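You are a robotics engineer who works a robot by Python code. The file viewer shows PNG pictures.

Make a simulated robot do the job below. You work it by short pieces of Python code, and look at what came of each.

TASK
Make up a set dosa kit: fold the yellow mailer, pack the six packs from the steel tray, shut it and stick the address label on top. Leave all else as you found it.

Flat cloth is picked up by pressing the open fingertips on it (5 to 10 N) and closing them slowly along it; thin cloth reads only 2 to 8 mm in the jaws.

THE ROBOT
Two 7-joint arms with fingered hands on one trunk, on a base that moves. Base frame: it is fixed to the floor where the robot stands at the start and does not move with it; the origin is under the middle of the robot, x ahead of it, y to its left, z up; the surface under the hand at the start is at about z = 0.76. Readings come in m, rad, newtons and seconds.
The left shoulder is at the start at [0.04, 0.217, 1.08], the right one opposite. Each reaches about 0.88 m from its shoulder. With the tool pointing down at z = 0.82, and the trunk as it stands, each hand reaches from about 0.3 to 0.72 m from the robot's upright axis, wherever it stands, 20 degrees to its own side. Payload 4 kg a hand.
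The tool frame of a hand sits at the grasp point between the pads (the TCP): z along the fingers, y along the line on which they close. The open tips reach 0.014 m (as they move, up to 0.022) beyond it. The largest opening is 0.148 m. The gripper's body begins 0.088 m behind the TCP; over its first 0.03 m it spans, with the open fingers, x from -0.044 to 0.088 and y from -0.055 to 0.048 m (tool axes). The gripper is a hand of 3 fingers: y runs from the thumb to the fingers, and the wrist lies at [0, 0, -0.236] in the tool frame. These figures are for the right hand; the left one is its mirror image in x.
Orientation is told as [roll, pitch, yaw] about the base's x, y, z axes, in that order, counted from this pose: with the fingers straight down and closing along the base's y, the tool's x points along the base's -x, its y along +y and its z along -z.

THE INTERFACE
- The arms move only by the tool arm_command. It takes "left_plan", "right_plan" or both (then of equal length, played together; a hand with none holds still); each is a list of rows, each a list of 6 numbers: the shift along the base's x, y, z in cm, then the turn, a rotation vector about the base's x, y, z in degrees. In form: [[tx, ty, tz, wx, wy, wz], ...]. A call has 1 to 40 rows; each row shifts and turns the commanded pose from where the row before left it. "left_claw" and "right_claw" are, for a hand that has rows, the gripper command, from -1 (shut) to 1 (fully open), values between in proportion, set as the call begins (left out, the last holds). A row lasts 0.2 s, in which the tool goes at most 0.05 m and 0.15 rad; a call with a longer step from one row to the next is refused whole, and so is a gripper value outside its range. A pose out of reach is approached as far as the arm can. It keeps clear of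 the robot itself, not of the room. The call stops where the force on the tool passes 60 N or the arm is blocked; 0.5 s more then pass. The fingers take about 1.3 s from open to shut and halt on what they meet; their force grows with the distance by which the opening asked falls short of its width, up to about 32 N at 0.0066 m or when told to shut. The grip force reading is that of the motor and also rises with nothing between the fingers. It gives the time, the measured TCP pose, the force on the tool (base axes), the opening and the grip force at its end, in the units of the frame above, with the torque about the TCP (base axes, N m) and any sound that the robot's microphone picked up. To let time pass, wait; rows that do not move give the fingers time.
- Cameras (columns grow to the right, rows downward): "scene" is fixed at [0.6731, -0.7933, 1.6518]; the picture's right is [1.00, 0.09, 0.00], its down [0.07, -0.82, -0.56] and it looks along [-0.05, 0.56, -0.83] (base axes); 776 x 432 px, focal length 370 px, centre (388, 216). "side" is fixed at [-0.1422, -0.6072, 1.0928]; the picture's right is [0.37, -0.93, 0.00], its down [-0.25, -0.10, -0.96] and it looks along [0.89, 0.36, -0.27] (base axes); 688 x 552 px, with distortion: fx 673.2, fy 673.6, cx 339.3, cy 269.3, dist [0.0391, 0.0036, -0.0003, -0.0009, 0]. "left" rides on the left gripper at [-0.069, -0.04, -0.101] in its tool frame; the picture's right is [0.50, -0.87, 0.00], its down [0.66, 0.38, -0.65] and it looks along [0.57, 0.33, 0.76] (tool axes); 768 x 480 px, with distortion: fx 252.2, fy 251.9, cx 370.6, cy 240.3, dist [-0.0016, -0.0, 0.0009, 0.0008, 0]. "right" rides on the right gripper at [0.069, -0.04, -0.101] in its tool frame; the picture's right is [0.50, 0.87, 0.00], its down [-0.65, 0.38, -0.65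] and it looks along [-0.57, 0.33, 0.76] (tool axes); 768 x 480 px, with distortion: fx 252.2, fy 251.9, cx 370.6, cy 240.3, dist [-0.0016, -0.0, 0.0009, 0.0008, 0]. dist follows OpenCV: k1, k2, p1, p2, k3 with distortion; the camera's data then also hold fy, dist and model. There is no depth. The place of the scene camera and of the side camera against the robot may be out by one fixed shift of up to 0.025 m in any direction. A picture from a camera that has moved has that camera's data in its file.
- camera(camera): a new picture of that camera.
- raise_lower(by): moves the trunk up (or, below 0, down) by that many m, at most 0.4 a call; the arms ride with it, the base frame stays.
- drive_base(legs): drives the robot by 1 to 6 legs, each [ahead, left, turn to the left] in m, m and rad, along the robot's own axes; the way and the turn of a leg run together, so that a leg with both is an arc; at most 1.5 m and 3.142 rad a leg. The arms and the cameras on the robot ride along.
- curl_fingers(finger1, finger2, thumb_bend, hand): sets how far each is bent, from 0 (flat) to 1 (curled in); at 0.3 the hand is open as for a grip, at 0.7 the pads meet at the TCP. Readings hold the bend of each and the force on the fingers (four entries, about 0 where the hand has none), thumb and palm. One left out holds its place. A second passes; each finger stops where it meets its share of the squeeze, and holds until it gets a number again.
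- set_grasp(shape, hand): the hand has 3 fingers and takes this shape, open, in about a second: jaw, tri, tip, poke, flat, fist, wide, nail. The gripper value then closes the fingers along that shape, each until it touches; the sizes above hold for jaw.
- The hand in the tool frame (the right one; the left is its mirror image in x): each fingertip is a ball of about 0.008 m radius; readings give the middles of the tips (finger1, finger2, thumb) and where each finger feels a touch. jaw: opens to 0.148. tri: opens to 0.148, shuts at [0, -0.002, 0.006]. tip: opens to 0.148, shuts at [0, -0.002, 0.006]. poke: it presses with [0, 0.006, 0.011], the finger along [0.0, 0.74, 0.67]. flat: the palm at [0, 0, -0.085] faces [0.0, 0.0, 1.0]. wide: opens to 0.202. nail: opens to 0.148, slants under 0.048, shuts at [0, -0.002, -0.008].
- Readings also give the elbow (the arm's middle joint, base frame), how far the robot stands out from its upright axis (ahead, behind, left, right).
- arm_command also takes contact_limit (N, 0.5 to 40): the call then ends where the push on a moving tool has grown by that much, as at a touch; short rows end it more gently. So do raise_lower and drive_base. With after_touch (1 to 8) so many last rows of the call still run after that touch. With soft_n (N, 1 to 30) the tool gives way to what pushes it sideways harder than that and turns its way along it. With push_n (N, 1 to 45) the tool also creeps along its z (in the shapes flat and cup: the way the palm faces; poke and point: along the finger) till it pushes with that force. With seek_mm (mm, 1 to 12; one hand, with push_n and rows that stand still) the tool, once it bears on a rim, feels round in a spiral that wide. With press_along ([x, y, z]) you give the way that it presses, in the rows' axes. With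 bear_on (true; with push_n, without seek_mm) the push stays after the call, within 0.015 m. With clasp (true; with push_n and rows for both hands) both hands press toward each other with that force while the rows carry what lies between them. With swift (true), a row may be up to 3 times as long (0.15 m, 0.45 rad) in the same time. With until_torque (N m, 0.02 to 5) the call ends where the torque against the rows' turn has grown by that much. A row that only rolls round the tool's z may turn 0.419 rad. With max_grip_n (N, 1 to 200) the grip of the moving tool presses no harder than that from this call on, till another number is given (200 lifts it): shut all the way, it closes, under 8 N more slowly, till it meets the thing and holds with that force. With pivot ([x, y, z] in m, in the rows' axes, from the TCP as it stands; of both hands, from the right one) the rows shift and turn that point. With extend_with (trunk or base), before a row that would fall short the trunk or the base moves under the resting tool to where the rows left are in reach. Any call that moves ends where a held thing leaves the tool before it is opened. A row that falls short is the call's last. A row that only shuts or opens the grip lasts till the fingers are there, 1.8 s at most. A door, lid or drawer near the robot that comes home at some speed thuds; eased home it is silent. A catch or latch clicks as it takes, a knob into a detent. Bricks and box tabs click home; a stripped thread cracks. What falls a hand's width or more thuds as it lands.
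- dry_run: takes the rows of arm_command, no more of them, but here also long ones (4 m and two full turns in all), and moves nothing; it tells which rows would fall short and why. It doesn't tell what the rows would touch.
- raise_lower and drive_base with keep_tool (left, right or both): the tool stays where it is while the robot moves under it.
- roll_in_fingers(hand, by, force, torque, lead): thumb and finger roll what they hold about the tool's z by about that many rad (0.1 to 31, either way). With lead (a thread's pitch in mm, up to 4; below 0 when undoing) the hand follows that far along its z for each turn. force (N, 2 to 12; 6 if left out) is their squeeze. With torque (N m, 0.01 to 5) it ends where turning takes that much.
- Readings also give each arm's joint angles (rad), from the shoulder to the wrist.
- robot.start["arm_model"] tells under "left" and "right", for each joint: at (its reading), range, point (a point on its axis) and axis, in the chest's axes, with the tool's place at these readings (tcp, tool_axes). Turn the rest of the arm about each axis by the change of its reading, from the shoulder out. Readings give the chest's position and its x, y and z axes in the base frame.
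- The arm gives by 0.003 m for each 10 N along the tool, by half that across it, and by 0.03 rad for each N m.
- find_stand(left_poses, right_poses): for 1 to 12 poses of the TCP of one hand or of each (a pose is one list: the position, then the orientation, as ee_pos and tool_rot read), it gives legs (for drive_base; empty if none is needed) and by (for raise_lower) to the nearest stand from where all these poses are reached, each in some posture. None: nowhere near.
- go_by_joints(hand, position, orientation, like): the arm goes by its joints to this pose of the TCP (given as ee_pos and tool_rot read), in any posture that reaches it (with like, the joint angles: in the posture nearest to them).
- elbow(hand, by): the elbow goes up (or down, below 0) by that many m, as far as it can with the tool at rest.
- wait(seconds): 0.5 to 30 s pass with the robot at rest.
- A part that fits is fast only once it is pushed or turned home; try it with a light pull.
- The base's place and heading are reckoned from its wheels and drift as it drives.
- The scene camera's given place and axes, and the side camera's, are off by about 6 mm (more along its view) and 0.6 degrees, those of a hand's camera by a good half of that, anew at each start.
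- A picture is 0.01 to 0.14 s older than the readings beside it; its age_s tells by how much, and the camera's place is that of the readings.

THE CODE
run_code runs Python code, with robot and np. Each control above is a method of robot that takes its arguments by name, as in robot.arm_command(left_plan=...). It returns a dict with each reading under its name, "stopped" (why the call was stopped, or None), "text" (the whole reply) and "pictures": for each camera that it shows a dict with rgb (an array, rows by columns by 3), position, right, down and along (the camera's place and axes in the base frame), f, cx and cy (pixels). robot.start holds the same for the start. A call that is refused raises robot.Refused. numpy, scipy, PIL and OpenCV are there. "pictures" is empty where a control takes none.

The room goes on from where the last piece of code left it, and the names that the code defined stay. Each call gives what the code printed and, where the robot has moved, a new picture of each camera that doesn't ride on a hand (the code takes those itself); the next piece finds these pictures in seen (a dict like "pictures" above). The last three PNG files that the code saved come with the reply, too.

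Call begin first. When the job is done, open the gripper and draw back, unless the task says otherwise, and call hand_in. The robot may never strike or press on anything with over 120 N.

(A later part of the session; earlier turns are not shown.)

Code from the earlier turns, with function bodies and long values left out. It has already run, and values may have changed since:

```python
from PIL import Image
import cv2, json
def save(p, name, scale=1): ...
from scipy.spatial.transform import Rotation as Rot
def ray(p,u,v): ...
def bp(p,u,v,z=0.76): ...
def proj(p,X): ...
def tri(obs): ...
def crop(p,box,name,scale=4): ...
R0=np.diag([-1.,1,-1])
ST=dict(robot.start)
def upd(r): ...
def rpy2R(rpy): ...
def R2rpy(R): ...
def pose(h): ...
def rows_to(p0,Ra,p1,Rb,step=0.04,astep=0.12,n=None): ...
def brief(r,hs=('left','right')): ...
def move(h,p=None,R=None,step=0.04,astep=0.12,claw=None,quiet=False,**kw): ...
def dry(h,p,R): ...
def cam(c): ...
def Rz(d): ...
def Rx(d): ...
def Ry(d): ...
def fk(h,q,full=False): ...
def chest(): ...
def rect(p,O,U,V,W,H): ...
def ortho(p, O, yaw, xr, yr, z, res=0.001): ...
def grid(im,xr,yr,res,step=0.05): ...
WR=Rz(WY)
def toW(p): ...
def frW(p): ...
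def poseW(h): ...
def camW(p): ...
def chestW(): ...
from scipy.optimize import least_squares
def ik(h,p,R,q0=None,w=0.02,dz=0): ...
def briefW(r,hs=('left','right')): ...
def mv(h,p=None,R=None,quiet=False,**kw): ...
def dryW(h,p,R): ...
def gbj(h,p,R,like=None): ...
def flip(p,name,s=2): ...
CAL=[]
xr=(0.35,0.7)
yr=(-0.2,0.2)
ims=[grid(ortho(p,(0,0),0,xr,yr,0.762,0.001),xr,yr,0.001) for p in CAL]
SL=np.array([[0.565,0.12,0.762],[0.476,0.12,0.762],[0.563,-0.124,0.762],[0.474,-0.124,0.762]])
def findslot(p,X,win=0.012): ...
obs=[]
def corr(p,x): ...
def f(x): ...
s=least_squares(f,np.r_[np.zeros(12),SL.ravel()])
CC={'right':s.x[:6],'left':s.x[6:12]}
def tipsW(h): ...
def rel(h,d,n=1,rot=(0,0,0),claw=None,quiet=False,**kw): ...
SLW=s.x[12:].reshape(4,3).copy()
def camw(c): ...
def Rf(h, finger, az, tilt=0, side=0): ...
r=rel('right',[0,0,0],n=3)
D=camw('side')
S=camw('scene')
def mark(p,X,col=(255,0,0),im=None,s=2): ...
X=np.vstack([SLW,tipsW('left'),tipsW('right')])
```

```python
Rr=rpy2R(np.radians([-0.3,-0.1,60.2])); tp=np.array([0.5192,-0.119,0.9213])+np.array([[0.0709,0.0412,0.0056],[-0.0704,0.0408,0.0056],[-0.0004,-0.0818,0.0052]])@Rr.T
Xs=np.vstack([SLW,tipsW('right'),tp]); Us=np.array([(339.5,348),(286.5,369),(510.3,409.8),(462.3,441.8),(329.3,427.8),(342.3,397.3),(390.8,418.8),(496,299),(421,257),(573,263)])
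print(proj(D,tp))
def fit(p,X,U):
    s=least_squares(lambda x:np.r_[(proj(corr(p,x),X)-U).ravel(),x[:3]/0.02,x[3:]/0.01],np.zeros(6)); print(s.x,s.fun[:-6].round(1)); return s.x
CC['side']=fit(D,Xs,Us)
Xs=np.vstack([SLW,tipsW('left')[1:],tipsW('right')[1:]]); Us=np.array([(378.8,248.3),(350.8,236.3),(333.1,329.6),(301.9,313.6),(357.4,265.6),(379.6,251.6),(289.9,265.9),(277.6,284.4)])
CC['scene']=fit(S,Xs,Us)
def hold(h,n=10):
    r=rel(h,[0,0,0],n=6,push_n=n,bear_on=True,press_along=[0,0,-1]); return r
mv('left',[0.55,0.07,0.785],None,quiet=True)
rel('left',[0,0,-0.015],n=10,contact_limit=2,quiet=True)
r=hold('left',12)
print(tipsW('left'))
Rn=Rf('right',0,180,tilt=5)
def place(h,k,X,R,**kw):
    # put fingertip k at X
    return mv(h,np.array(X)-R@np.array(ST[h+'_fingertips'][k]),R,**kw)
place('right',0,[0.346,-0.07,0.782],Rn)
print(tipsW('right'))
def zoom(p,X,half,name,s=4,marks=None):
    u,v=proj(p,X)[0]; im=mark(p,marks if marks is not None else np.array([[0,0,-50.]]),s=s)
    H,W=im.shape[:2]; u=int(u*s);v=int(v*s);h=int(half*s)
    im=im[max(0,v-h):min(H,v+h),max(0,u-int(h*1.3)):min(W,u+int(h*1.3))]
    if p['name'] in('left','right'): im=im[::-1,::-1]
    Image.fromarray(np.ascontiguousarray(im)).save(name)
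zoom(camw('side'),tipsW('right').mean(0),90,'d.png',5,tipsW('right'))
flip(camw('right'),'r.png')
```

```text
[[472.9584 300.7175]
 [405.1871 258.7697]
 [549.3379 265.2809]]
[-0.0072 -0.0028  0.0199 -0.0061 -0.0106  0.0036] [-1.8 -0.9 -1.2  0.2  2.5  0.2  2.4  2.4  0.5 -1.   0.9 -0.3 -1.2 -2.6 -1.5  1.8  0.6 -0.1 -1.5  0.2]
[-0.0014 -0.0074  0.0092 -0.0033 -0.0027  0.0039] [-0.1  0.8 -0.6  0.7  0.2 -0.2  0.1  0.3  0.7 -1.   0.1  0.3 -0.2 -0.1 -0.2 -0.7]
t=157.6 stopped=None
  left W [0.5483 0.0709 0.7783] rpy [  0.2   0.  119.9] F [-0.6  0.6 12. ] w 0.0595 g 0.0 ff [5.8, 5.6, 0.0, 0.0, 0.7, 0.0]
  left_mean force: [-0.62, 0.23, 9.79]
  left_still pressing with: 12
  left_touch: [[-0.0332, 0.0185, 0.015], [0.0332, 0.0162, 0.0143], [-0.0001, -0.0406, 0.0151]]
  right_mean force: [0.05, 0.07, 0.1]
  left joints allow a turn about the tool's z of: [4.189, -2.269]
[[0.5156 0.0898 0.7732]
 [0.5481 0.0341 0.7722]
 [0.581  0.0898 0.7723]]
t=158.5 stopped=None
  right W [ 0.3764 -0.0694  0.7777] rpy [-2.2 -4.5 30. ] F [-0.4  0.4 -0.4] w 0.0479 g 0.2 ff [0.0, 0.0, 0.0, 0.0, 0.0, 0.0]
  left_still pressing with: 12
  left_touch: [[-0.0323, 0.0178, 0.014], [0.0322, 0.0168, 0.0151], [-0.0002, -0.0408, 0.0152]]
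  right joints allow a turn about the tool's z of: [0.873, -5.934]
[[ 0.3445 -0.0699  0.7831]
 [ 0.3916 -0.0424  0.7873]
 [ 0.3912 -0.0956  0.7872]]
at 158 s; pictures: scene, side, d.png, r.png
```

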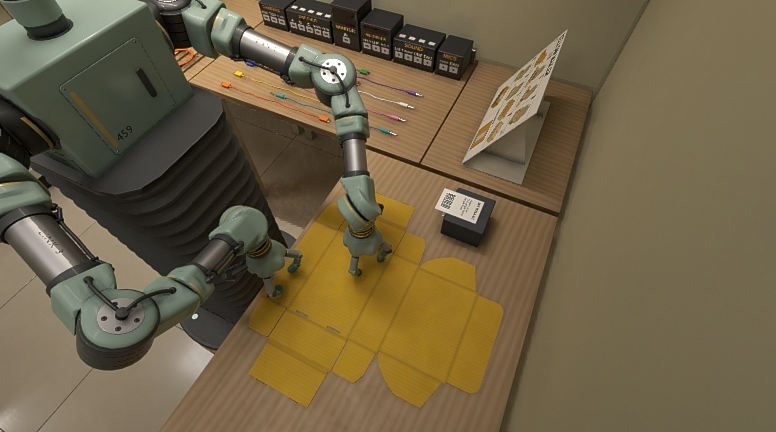

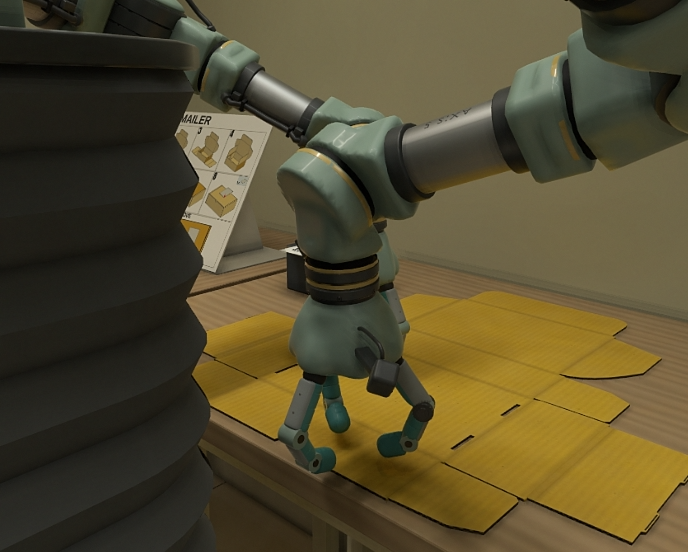

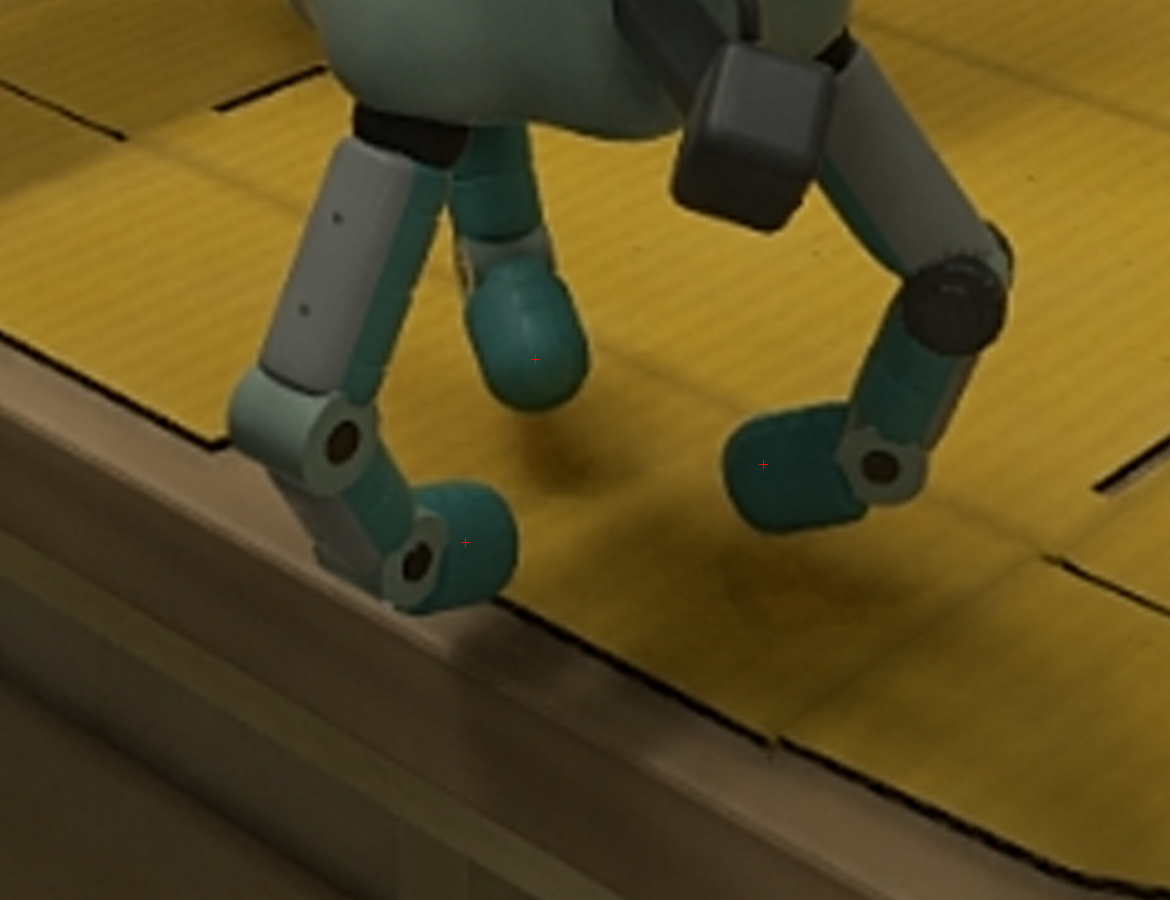

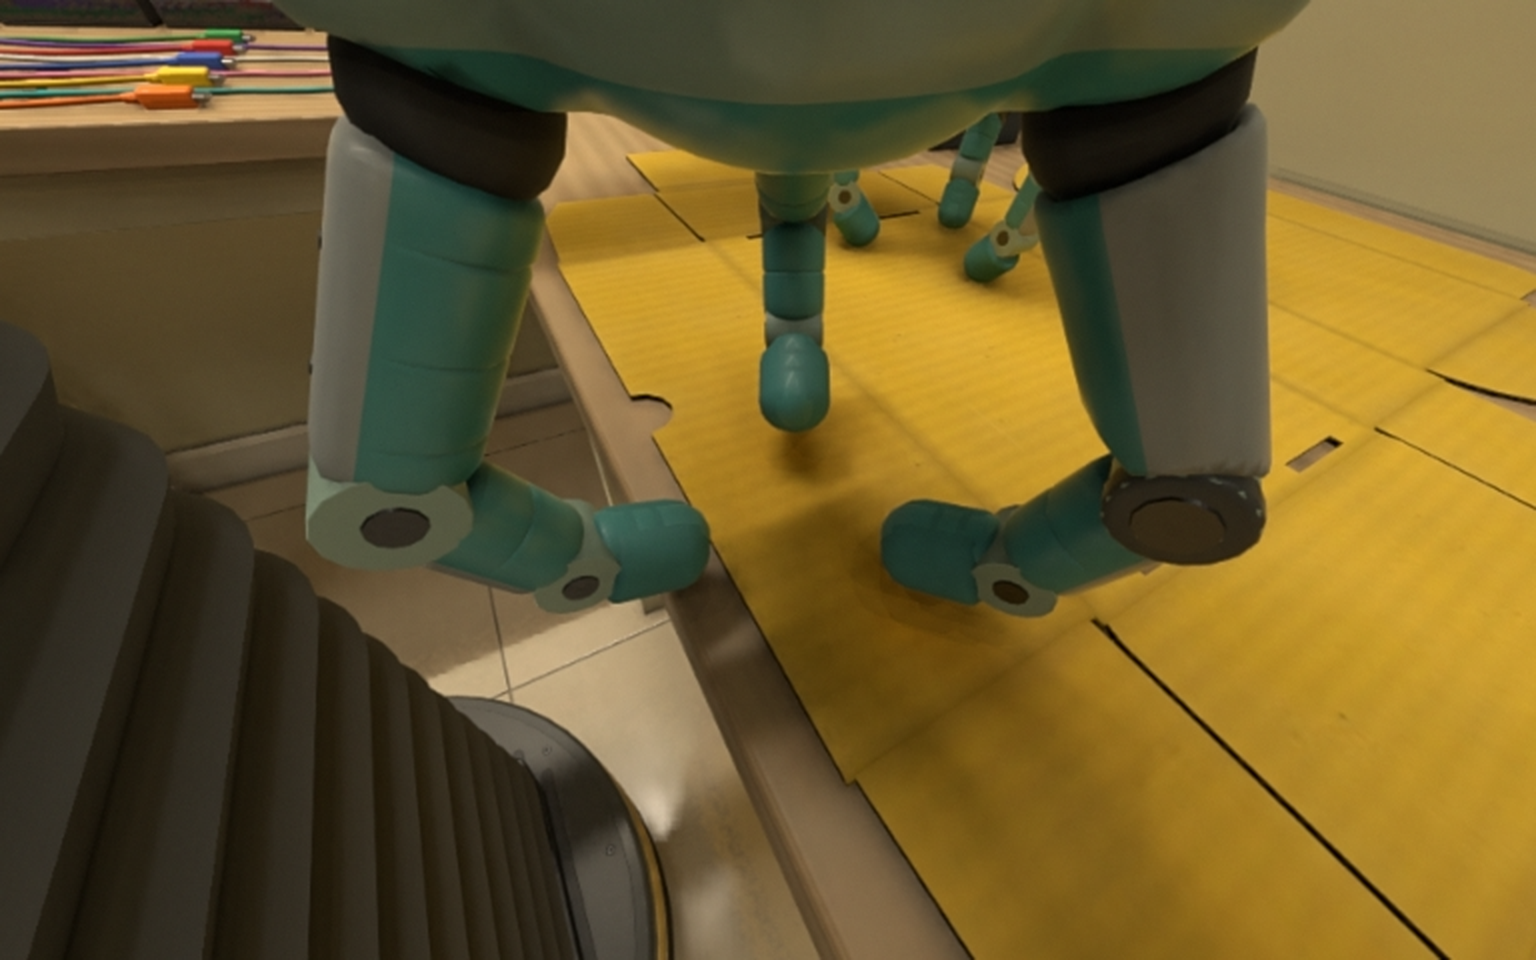

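```python
def touchW(h,r):
    p,R=poseW(h); t=r.get(h+'_touch')
    if t is None: return None
    return [None if a is None else (p+R@np.array(a)).round(4).tolist() for a in t]
def FW(h,r):
    k=h+'_mean force'
    return WR.T@np.array(r[k] if k in r else r[h+'_contact_force'])
def line(h,r,k=None):
    T=tipsW(h)
    print('tip',T[k] if k is not None else T.round(4).tolist(),'F',FW(h,r).round(1),'ff',r[h+'_finger forces'][:2]+r[h+'_finger forces'][4:],'touch',touchW(h,r),'stop' if r['stopped'] else '',[(k_,r[k_]) for k_ in r if 'sound' in k_])
rel('right',[0.003,0,0],quiet=True)
r=rel('right',[0,0,-0.018],n=18,contact_limit=2,quiet=True); line('right',r,0)
r=rel('right',[0,0,0],n=4,push_n=3,press_along=[0,0,-1],quiet=True); line('right',r,0)
for i in range(6):
    r=rel('right',[0.002,0,0],n=2,push_n=3,press_along=[0,0,-1],quiet=True); line('right',r,0)
    if FW('right',r)[0]<-8: break
zoom(camw('side'),tipsW('right').mean(0),90,'d.png',5)
flip(camw('right'),'r.png')
```

```text
tip [ 0.3484 -0.0686  0.7683] F [-1.1 -0.6  0.9] ff [1.3, 0.1, 0.1, 0.1] touch [[0.3512, -0.0708, 0.76], None, None] stop []
tip [ 0.3484 -0.0689  0.7679] F [-0.4 -0.1  2.5] ff [2.2, 0.2, 1.0, 0.0] touch [[0.3515, -0.0705, 0.7598], None, [0.3885, -0.0934, 0.7624]]  []
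tip [ 0.3486 -0.0688  0.7679] F [-1.1  0.2  4.4] ff [3.0, 0.3, 0.1, 0.0] touch [[0.3514, -0.0692, 0.7604], None, None]  []
tip [ 0.3502 -0.0684  0.7675] F [-2.3  1.1  4.8] ff [4.5, 0.0, 0.1, 0.0] touch [[0.3554, -0.0698, 0.7603], None, None]  []
tip [ 0.3511 -0.0685  0.7674] F [-2.1  0.2  3.1] ff [4.4, 0.1, 0.0, 0.0] touch [[0.3564, -0.0688, 0.7617], None, None]  []
tip [ 0.3517 -0.068   0.7677] F [-5.5  0.6  3.7] ff [6.4, 0.0, 0.1, 0.0] touch [[0.3567, -0.0681, 0.7619], None, None]  []
tip [ 0.3543 -0.0704  0.7692] F [-6.  -1.   4.1] ff [7.8, 0.0, 0.0, 0.0] touch [[0.3591, -0.0701, 0.7626], None, None]  []
tip [ 0.356  -0.0692  0.7701] F [-7.1 -1.6  4.8] ff [8.8, 0.0, 0.0, 0.0] touch [[0.3618, -0.0687, 0.7653], None, None]  []
at 171 s; pictures: scene, side, d.png, r.png
```

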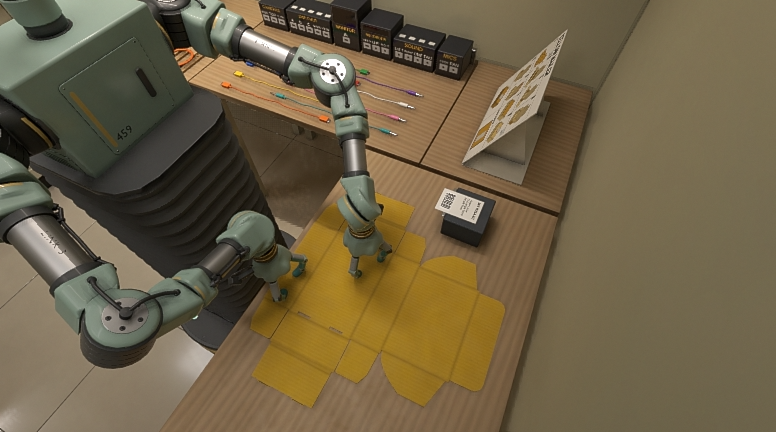

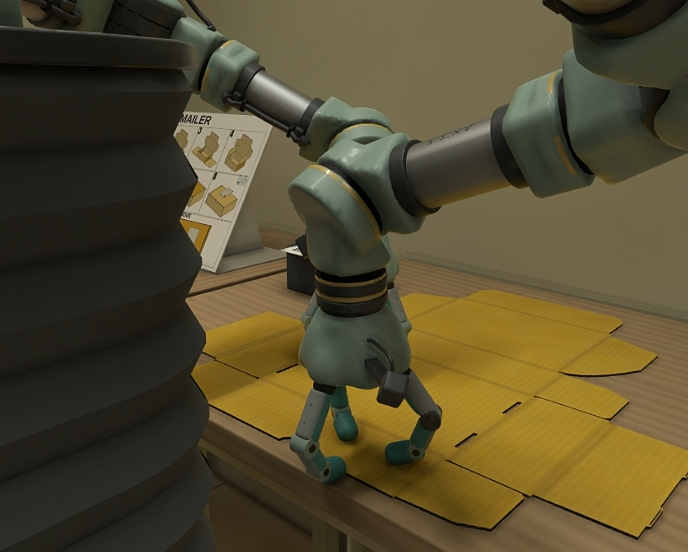

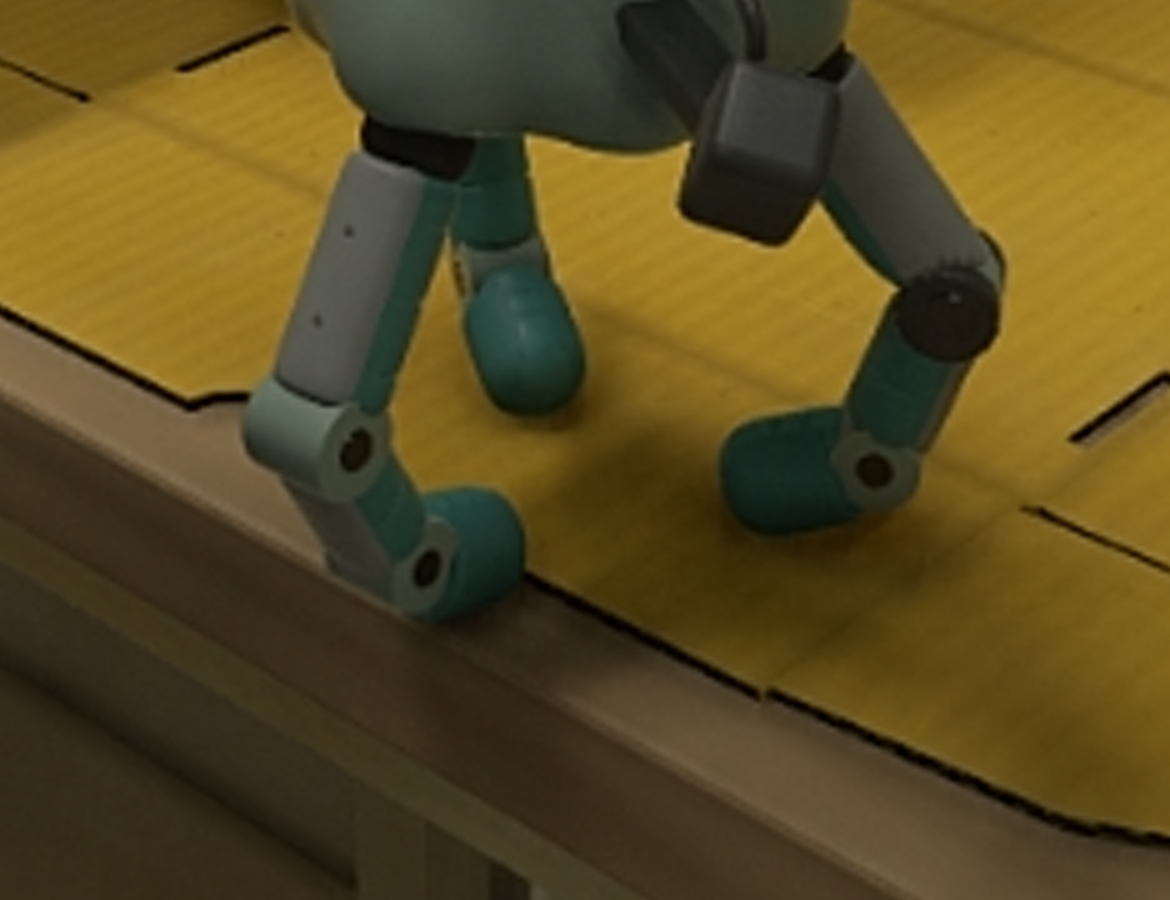

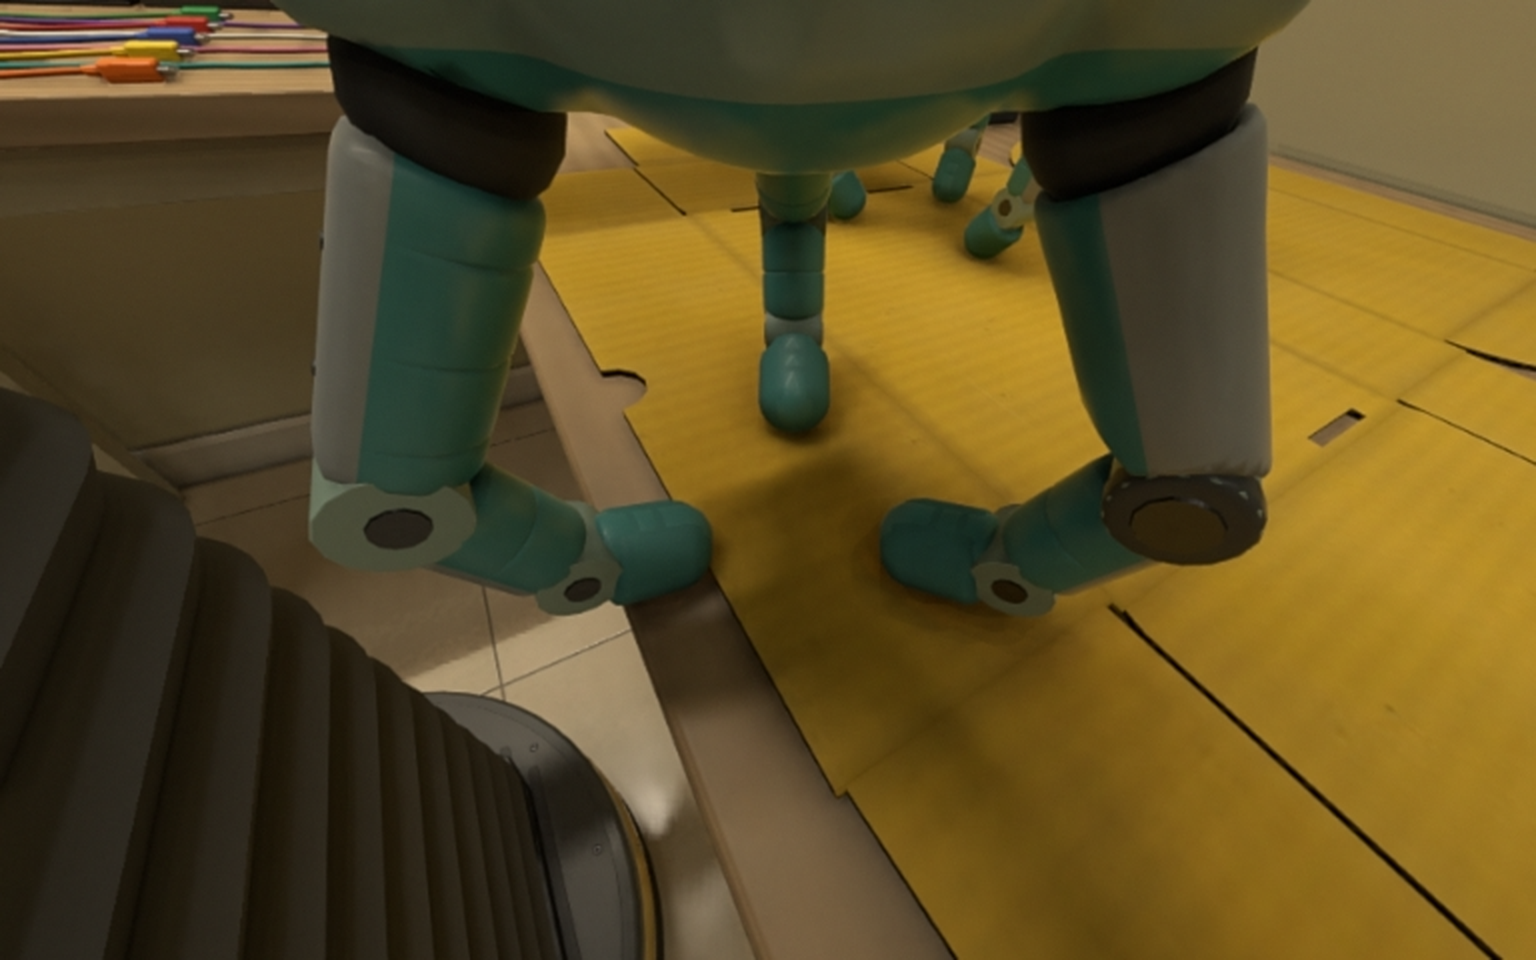

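```python
for i in range(5):
    r=rel('right',[0.0004,0,0.002],n=2,quiet=True); line('right',r,0)
zoom(camw('side'),tipsW('right').mean(0),90,'d.png',5)
```

```text
tip [ 0.356  -0.0694  0.7679] F [-4.9 -1.8  1.2] ff [6.1, 0.0, 0.0, 0.0] touch [[0.3612, -0.0682, 0.7619], None, None]  []
tip [ 0.3574 -0.0686  0.7686] F [-5.2 -0.7 -0.3] ff [4.8, 0.1, 0.1, 0.0] touch [[0.3627, -0.0692, 0.7608], None, None]  []
tip [ 0.3668 -0.0655  0.7769] F [-0.3  0.4 -0.1] ff [0.1, 0.0, 0.1, 0.0] touch None  []
tip [ 0.3627 -0.0687  0.7763] F [0.2 0.7 0.4] ff [0.0, 0.0, 0.0, 0.0] touch None  []
tip [ 0.3634 -0.069   0.7797] F [ 1.2 -0.2  0.3] ff [0.0, 0.0, 0.0, 0.1] touch None  []
at 176 s; pictures: scene, side, d.png
```

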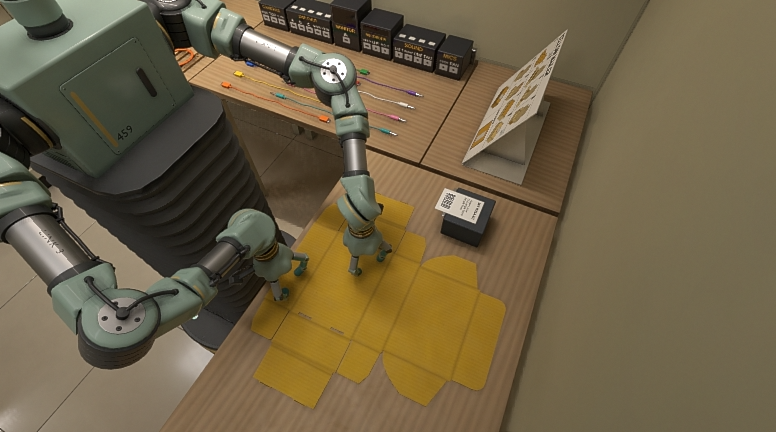

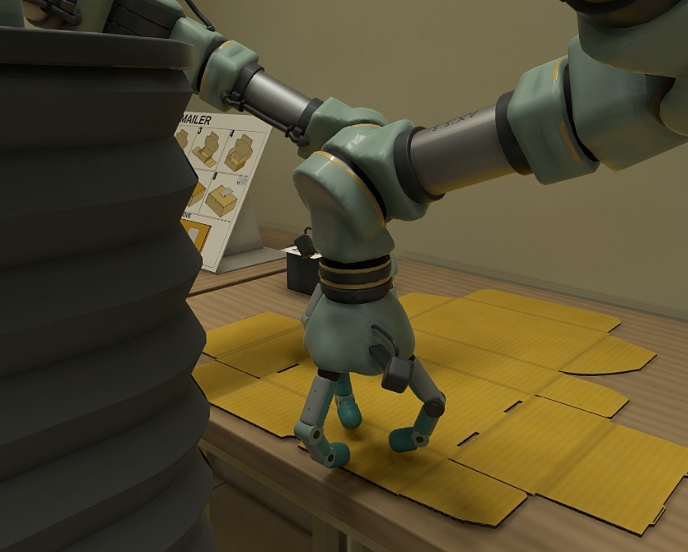

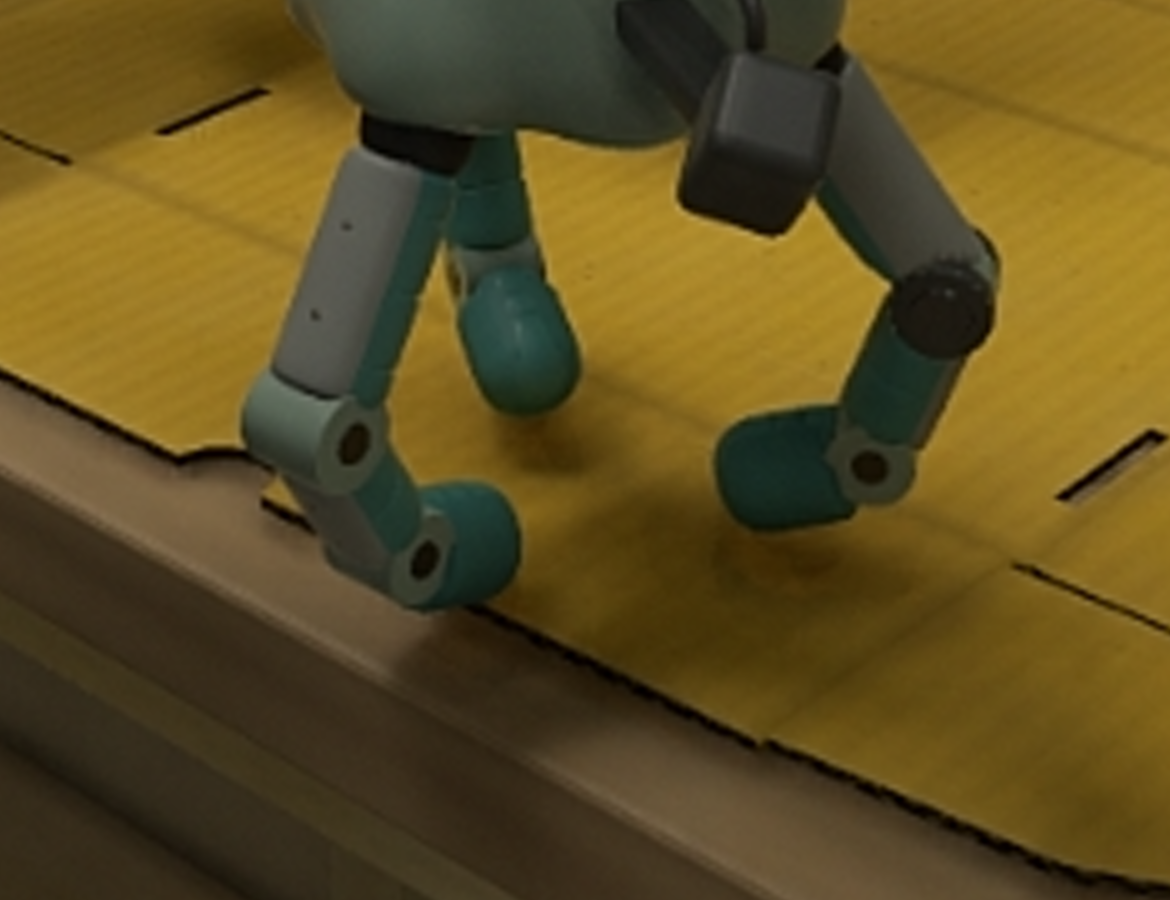

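```python
rel('right',[0,0,0.03],quiet=True)
mv('right',[0.5,-0.42,0.83],Rf('right',2,270),quiet=True)
print(ST['right_fingertips'])
def probe(R,k=2,xy=(0.5,-0.42)):
    place('right',k,[xy[0],xy[1],0.80],R,quiet=True)
    place('right',k,[xy[0],xy[1],0.777],R,quiet=True)
    r=rel('right',[0,0,-0.014],n=14,contact_limit=2,quiet=True)
    r=rel('right',[0,0,0],n=4,push_n=3,press_along=[0,0,-1],quiet=True)
    ts=[]
    for i in range(4):
        r=rel('right',[0,0,0],n=1,push_n=3,press_along=[0,0,-1],quiet=True); t=touchW('right',r)
        if t and t[k]: ts.append(np.array(t[k])-tipsW('right')[k])
    print('h %.4f'%(tipsW('right')[k][2]-0.76),'touch-tip mm',(np.mean(ts,0)*1000).round(1) if ts else None,r['right_finger forces'],FW('right',r).round(1))
    rel('right',[0,0,0.02],quiet=True)
for t in [5,15,30]:
    print('nail tilt',t,end=' '); probe(Rf('right',2,270,tilt=t))
r=upd(robot.set_grasp(shape='poke',hand='right')); print(r['right_fingertips'])
for t in [20,0,-20,-40]:
    print('poke tilt',t,end=' '); probe(Rf('right',2,90,tilt=t) if False else Rf('right',2,270,tilt=t))
```

```text
[[0.0274, 0.0147, -0.0089], [-0.0273, 0.0155, -0.0081], [-0.0002, -0.0311, -0.0081]]
nail tilt 5 h 0.0073 touch-tip mm [-0.2  0.4 -7.2] [0.0, 0.0, 0.0, 0.1, 3.0, 0.0] [ 0.9 -1.2  3.6]
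nail tilt 15 h 0.0082 touch-tip mm [ 0.3 -5.6 -7. ] [0.1, 0.1, 0.0, 0.0, 3.8, 0.0] [-0.3 -0.6  4. ]
nail tilt 30 h 0.0121 touch-tip mm [  0.8 -22.1 -12.1] [0.1, 0.0, 0.1, 0.1, 2.8, 0.0] [0.4 0.8 2.8]
[[0.0154, 0.0088, -0.0312], [-0.0156, 0.0096, -0.0312], [-0.0001, 0.003, 0.0049]]
poke tilt 20 h 0.0094 touch-tip mm [-0.5  4.4 -8.6] [0.0, 0.0, 0.0, 0.0, 3.4, 0.0] [ 0.1 -0.7  3.4]
poke tilt 0 h 0.0087 touch-tip mm [ 2.6  0.7 -8.3] [0.0, 0.1, 0.1, 0.0, 2.8, 0.0] [ 0.4 -0.2  2.9]
poke tilt -20 h 0.0094 touch-tip mm [ 1.3 -1.8 -8.3] [0.0, 0.0, 0.1, 0.0, 2.8, 0.1] [-0.6  0.1  2.8]
poke tilt -40 h 0.0069 touch-tip mm [ 0.2 -5.7 -7.4] [0.0, 0.0, 0.0, 0.0, 2.0, 0.0] [1.  0.5 1.4]
at 248 s; pictures: scene, side
```

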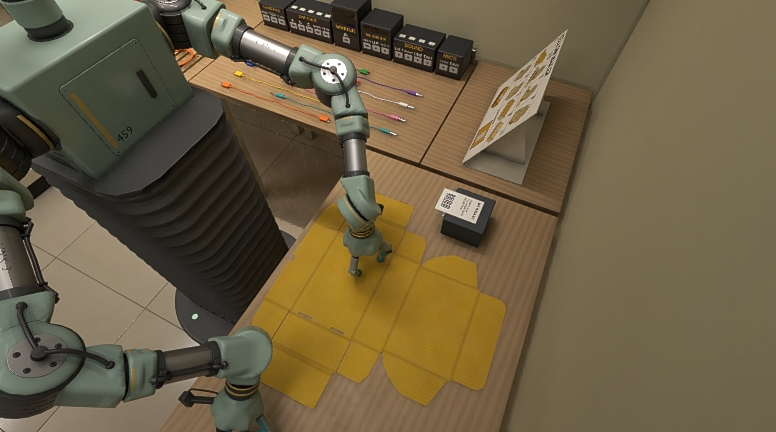

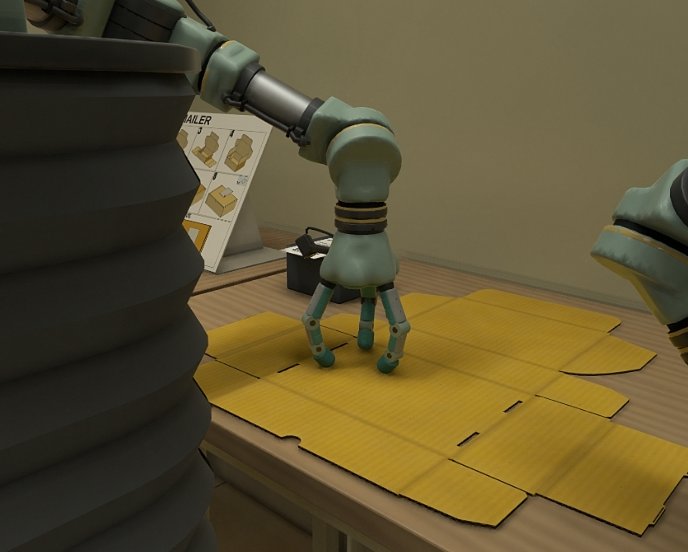

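```python
CALc=[corr(p,CC[p['name']]) for p in CAL]
c0=SLW.mean(0); a0=np.degrees(np.arctan2(-(SLW[0]+SLW[1]-SLW[2]-SLW[3])[0],(SLW[0]+SLW[1]-SLW[2]-SLW[3])[1])); print(c0,a0)
xr=(-0.17,0.17);yr=(-0.31,0.0)
im1=grid(ortho(CALc[0],c0,a0,xr,yr,0.7612,0.0003),xr,yr,0.0003,0.02)
Image.fromarray(im1).save('o1.png')
xr=(-0.11,0.11);yr=(-0.31,-0.1)
Image.fromarray(grid(ortho(CALc[4],c0,a0,xr,yr,0.7612,0.0002),xr,yr,0.0002,0.02)).save('o2.png')
xr=(0.07,0.42);yr=(-0.22,0.1)
Image.fromarray(grid(ortho(CALc[1],c0,a0,xr,yr,0.7612,0.0003),xr,yr,0.0003,0.02)).save('o3.png')
```

```text
[ 0.5193 -0.0021  0.7612] -0.399211057393707
at 248 s; pictures: o1.png, o2.png, o3.png
```

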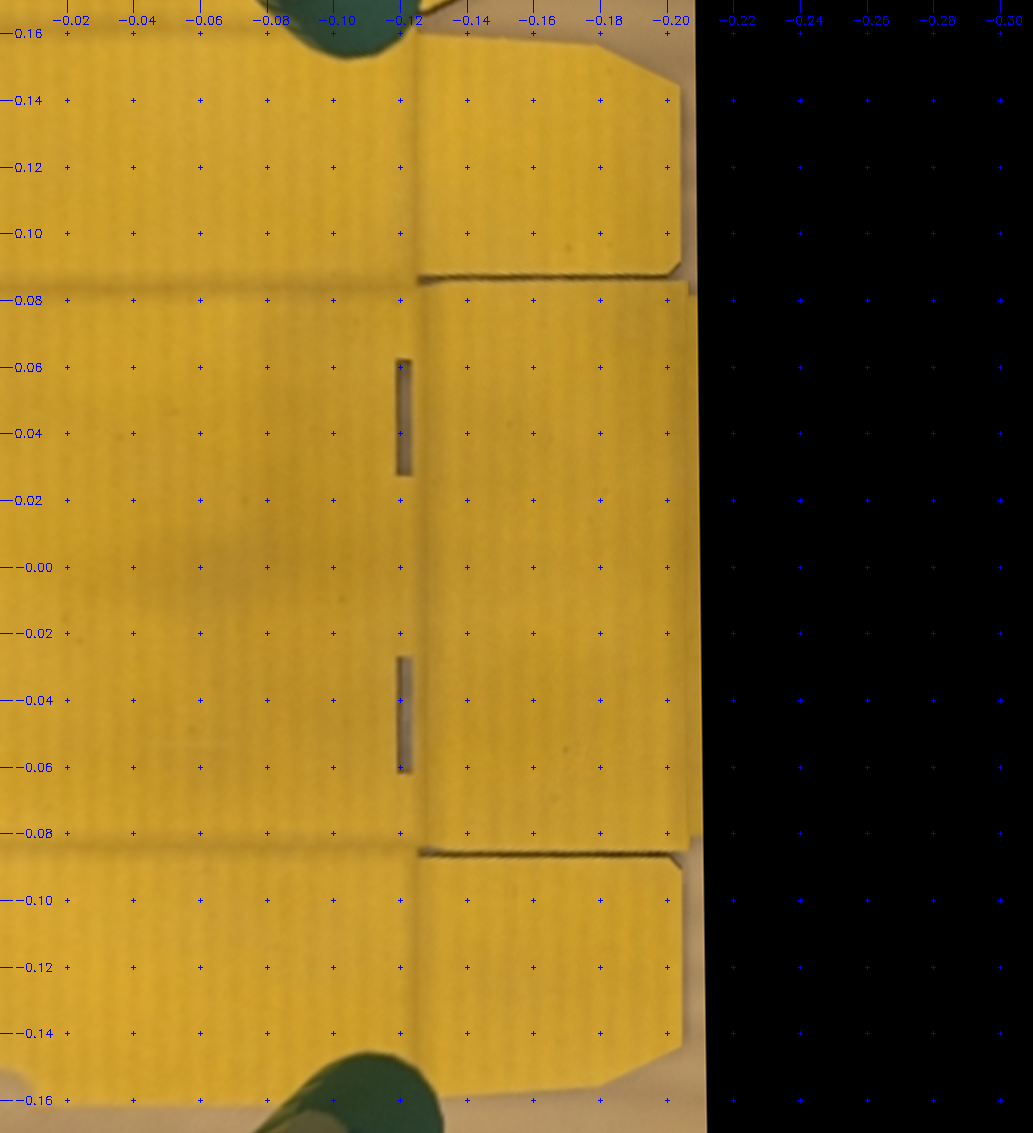

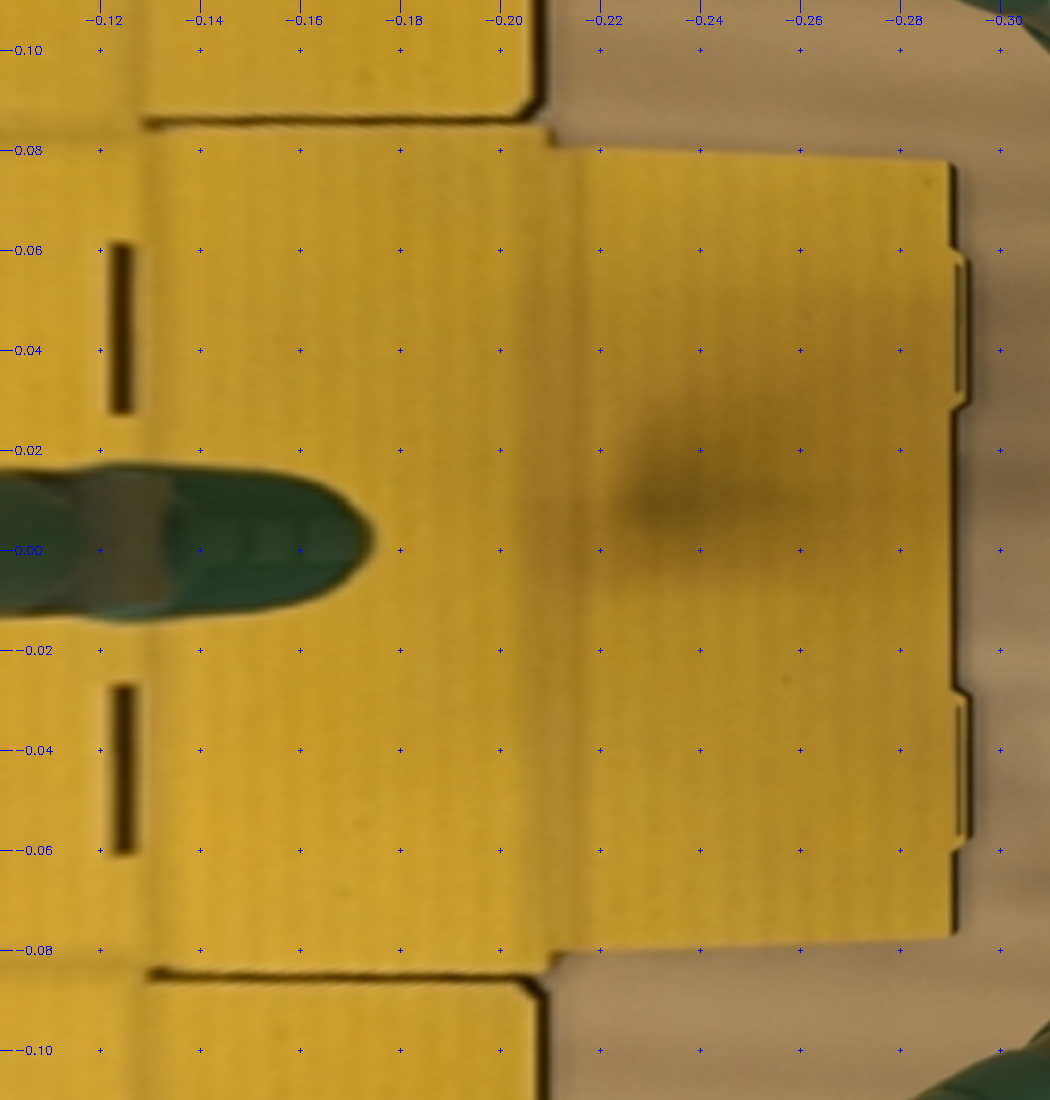

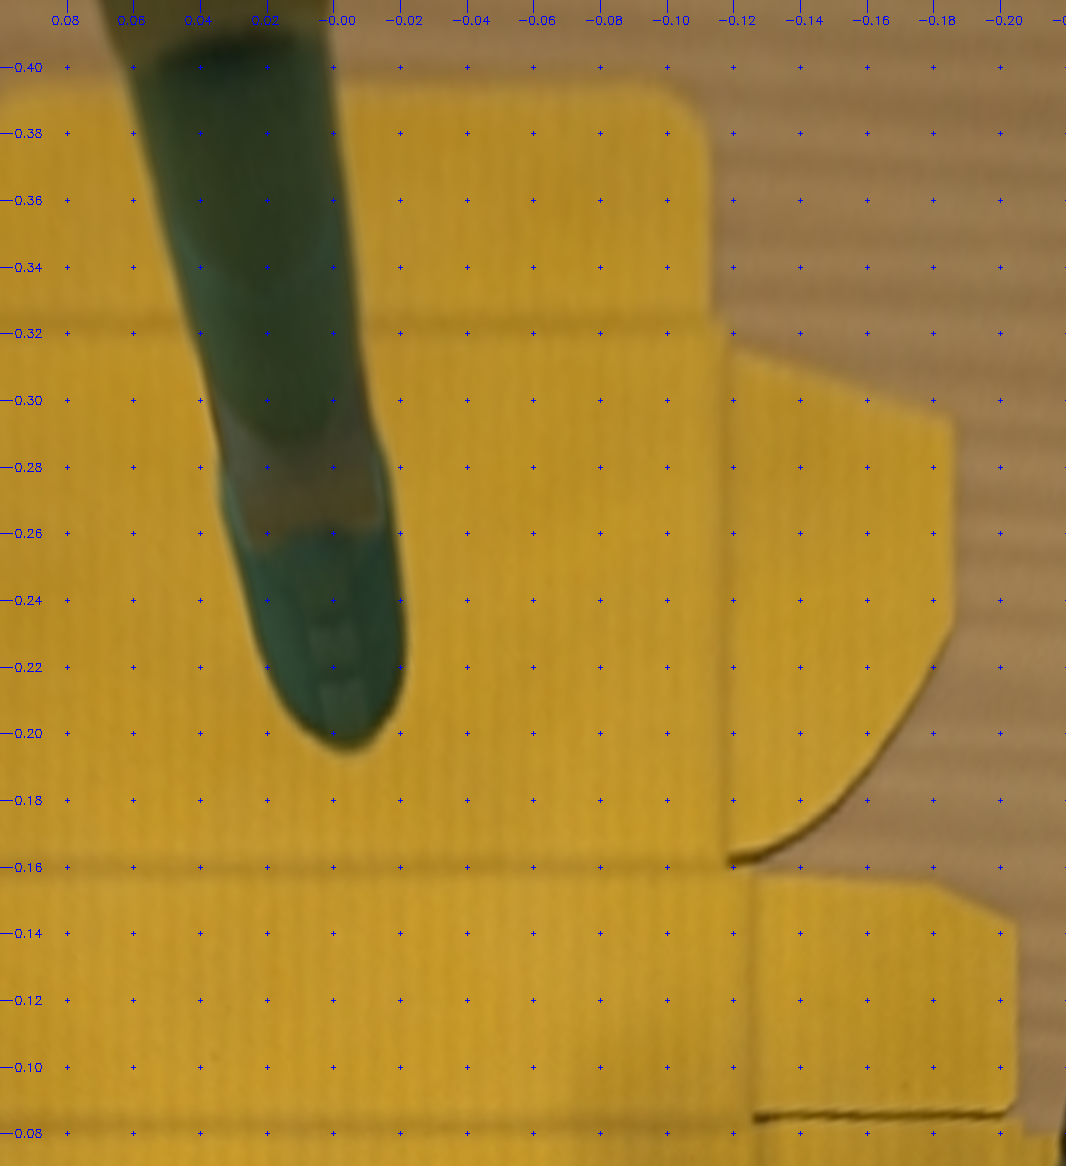

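```python
BP=np.array([0.5193,-0.0021,-0.4])   # x,y,yaw deg
ZB=0.761
ANG=dict(F=0,B=0,L=0,T=0,DL=0,DR=0,EFL=0,EFR=0,EBL=0,EBR=0,SL=0,SR=0,RL=0,RR=0,IL=0,IR=0)
def mir(P): return [(x,-y) for x,y in P]
earF=[(-0.0865,0.125),(-0.0865,0.2),(-0.091,0.2045),(-0.143,0.2045),(-0.156,0.18),(-0.159,0.125)]
earB=[(-x,y) for x,y in earF]
side=[(-0.085,0.1275),(-0.085,0.2055),(0.085,0.2055),(0.085,0.1275)]
rim=[(-0.081,0.2055),(-0.081,0.2125),(0.081,0.2125),(0.081,0.2055)]
inner=[(-0.081,0.2125),(-0.078,0.2875),(-0.06,0.2875),(-0.058,0.2905),(-0.03,0.2905),(-0.028,0.2875),(0.028,0.2875),(0.03,0.2905),(0.058,0.2905),(0.06,0.2875),(0.078,0.2875),(0.081,0.2125)]
dust=[(0.164,0.1175),(0.172,0.14),(0.191,0.16),(0.234,0.186),(0.296,0.186),(0.319,0.1175)]
# name: parent, hinge point, hinge axis (positive folds up), polygon
PAN={'F':(None,(-0.0845,0),(0,1,0),[(-0.0845,0.125),(-0.1617,0.125),(-0.1617,0.01),(-0.152,0),(-0.1617,-0.01),(-0.1617,-0.125),(-0.0845,-0.125)]),
'B':(None,(0.0845,0),(0,-1,0),[(0.0845,0.125),(0.162,0.125),(0.162,-0.125),(0.0845,-0.125)]),
'L':('B',(0.162,0),(0,-1,0),[(0.162,0.1175),(0.326,0.1175),(0.326,-0.1175),(0.162,-0.1175)]),
'T':('L',(0.326,0),(0,-1,0),[(0.326,0.113),(0.382,0.113),(0.394,0.108),(0.399,0.096),(0.399,-0.096),(0.394,-0.108),(0.382,-0.113),(0.326,-0.113)]),
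'DL':('L',(0,0.1175),(1,0,0),dust),'DR':('L',(0,-0.1175),(-1,0,0),mir(dust)),
'EFL':('F',(0,0.125),(1,0,0),earF),'EFR':('F',(0,-0.125),(-1,0,0),mir(earF)),
'EBL':('B',(0,0.125),(1,0,0),earB),'EBR':('B',(0,-0.125),(-1,0,0),mir(earB)),
'SL':(None,(0,0.1275),(1,0,0),side),'SR':(None,(0,-0.1275),(-1,0,0),mir(side)),
'RL':('SL',(0,0.2055),(1,0,0),rim),'RR':('SR',(0,-0.2055),(-1,0,0),mir(rim)),
'IL':('RL',(0,0.2125),(1,0,0),inner),'IR':('RR',(0,-0.2125),(-1,0,0),mir(inner))}
def BW(P,bpz=None):
    b=BP if bpz is None else bpz
    return np.array(P,float)@Rz(b[2]).T+[b[0],b[1],ZB]
def WB(P): return (np.array(P,float)-[BP[0],BP[1],ZB])@Rz(BP[2])
def panpt(name,P,A=None):
    A=ANG if A is None else {**ANG,**A}
    P=np.atleast_2d(np.array(P,float))
    if P.shape[1]==2: P=np.c_[P,np.zeros(len(P))]
    while name is not None:
        par,c,ax,_=PAN[name]; c=np.array([c[0],c[1],0.])
        P=(P-c)@Rot.from_rotvec(np.array(ax,float)*np.radians(A[name])).as_matrix().T+c; name=par
    return P
SLB=np.array([[0.0445,0.122,0],[-0.0445,0.122,0],[0.0445,-0.122,0],[-0.0445,-0.122,0]])
def overlay(p,s=2,A=None,col=(255,0,0),names=None,im=None):
    if im is None: im=cv2.resize(p['rgb'],None,fx=s,fy=s,interpolation=cv2.INTER_CUBIC)
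    polys=[np.array([(-0.0845,0.1275,0),(0.0845,0.1275,0),(0.0845,-0.1275,0),(-0.0845,-0.1275,0)])]+[panpt(n,PAN[n][3],A) for n in (names or PAN)]
    polys+=[c+np.array([(-0.017,0.0025,0),(0.017,0.0025,0),(0.017,-0.0025,0),(-0.017,-0.0025,0)]) for c in SLB]
    for P in polys:
        uv=(proj(p,BW(P))+.5)*s-.5
        for a,b in zip(uv,np.roll(uv,1,0)):
            if np.abs(np.r_[a,b]).max()<8000: cv2.line(im,tuple(int(round(x*8)) for x in a),tuple(int(round(x*8)) for x in b),col,1,cv2.LINE_AA,3)
    return im
def show(c,name=None,s=2,ov=True,box=None,A=None,names=None):
    p=camw(c) if isinstance(c,str) else c
    im=overlay(p,s,A,names=names) if ov else cv2.resize(p['rgb'],None,fx=s,fy=s,interpolation=cv2.INTER_CUBIC)
    if box is not None: im=im[int(box[1]*s):int(box[3]*s),int(box[0]*s):int(box[2]*s)]
    if p['name'] in('left','right'): im=im[::-1,::-1]
    Image.fromarray(np.ascontiguousarray(im)).save(name or p['name']+'.png'); return p
def findslot2(p,cB,win=0.014):
    xr=(cB[0]-0.017-win,cB[0]+0.017+win);yr=(cB[1]-win,cB[1]+win);res=0.0004
    im=ortho(p,BP[:2],BP[2],xr,yr,0.7612,res).astype(float)
    g=im[...,0]+im[...,1]-2*im[...,2]; bg=np.median(g)
    if bg<60: return None
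    d=np.clip(bg*0.8-g,0,None); m=(d>0).astype(np.uint8)
    n,l,s,c=cv2.connectedComponentsWithStats(m)
    for k in 1+np.argsort(-s[1:,4]):
        if 0.028<s[k,3]*res<0.042 and s[k,2]*res<0.012:
            w=d*(l==k); rr,cc=np.nonzero(l==k)
            r=(rr.min()+rr.max())/2; c_=(w.sum(0)*np.arange(w.shape[1])).sum()/w.sum()
            return BW([xr[1]-r*res,yr[1]-c_*res,0])
def fitbase(ps,apply=True):
    global BP
    o=[(j,findslot2(p,SLB[j])) for p in ps for j in range(4)]; o=[(j,X) for j,X in o if X is not None]
    if len({j for j,_ in o})<2: print('too few slots',o); return
    s=least_squares(lambda b:np.concatenate([(BW(SLB[j],b)-X)[:2] for j,X in o]),BP)
    print('base',s.x,'slots',[j for j,_ in o],'res mm',(np.abs(s.fun).max()*1000).round(1))
    if apply: BP=s.x
mv('right',[0.5,-0.3,0.88],Rz(60)@R0,quiet=True)
r=upd(robot.set_grasp(shape='jaw',hand='right'))
mv('right',[0.50,-0.13,0.90],Rz(60)@R0,quiet=True)
pr=camw('right'); pl=camw('left'); fitbase([pr,pl]); fitbase([pr,pl]); show(pr);show('side');show('scene',s=4,box=(200,150,550,432))
print(dryW('right',[0.36,-0.05,0.8],Rf('right',2,180,tilt=20)))
```

```text
base [ 0.525  -0.0016  1.0476] slots [2, 3, 1, 3] res mm 1.8
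base [ 0.525  -0.0016  1.0537] slots [2, 3, 1, 3] res mm 1.8
right hand would fall short: row 7, 8, 9, 10 (row 7: joint 5, 7 at its end (1 is at the shoulder); short by 0.018 m and 0.244 rad; another posture of the arm reaches the last pose; with extend_with the robot looks for a place from which the rows are in reach)
right fingertips at the last pose, as now bent (base frame): [[0.413, -0.328, 0.808], [0.363, -0.459, 0.807], [0.28, -0.354, 0.766]]
at 253 s; pictures: scene, side, right.png, side.png, scene.png
```

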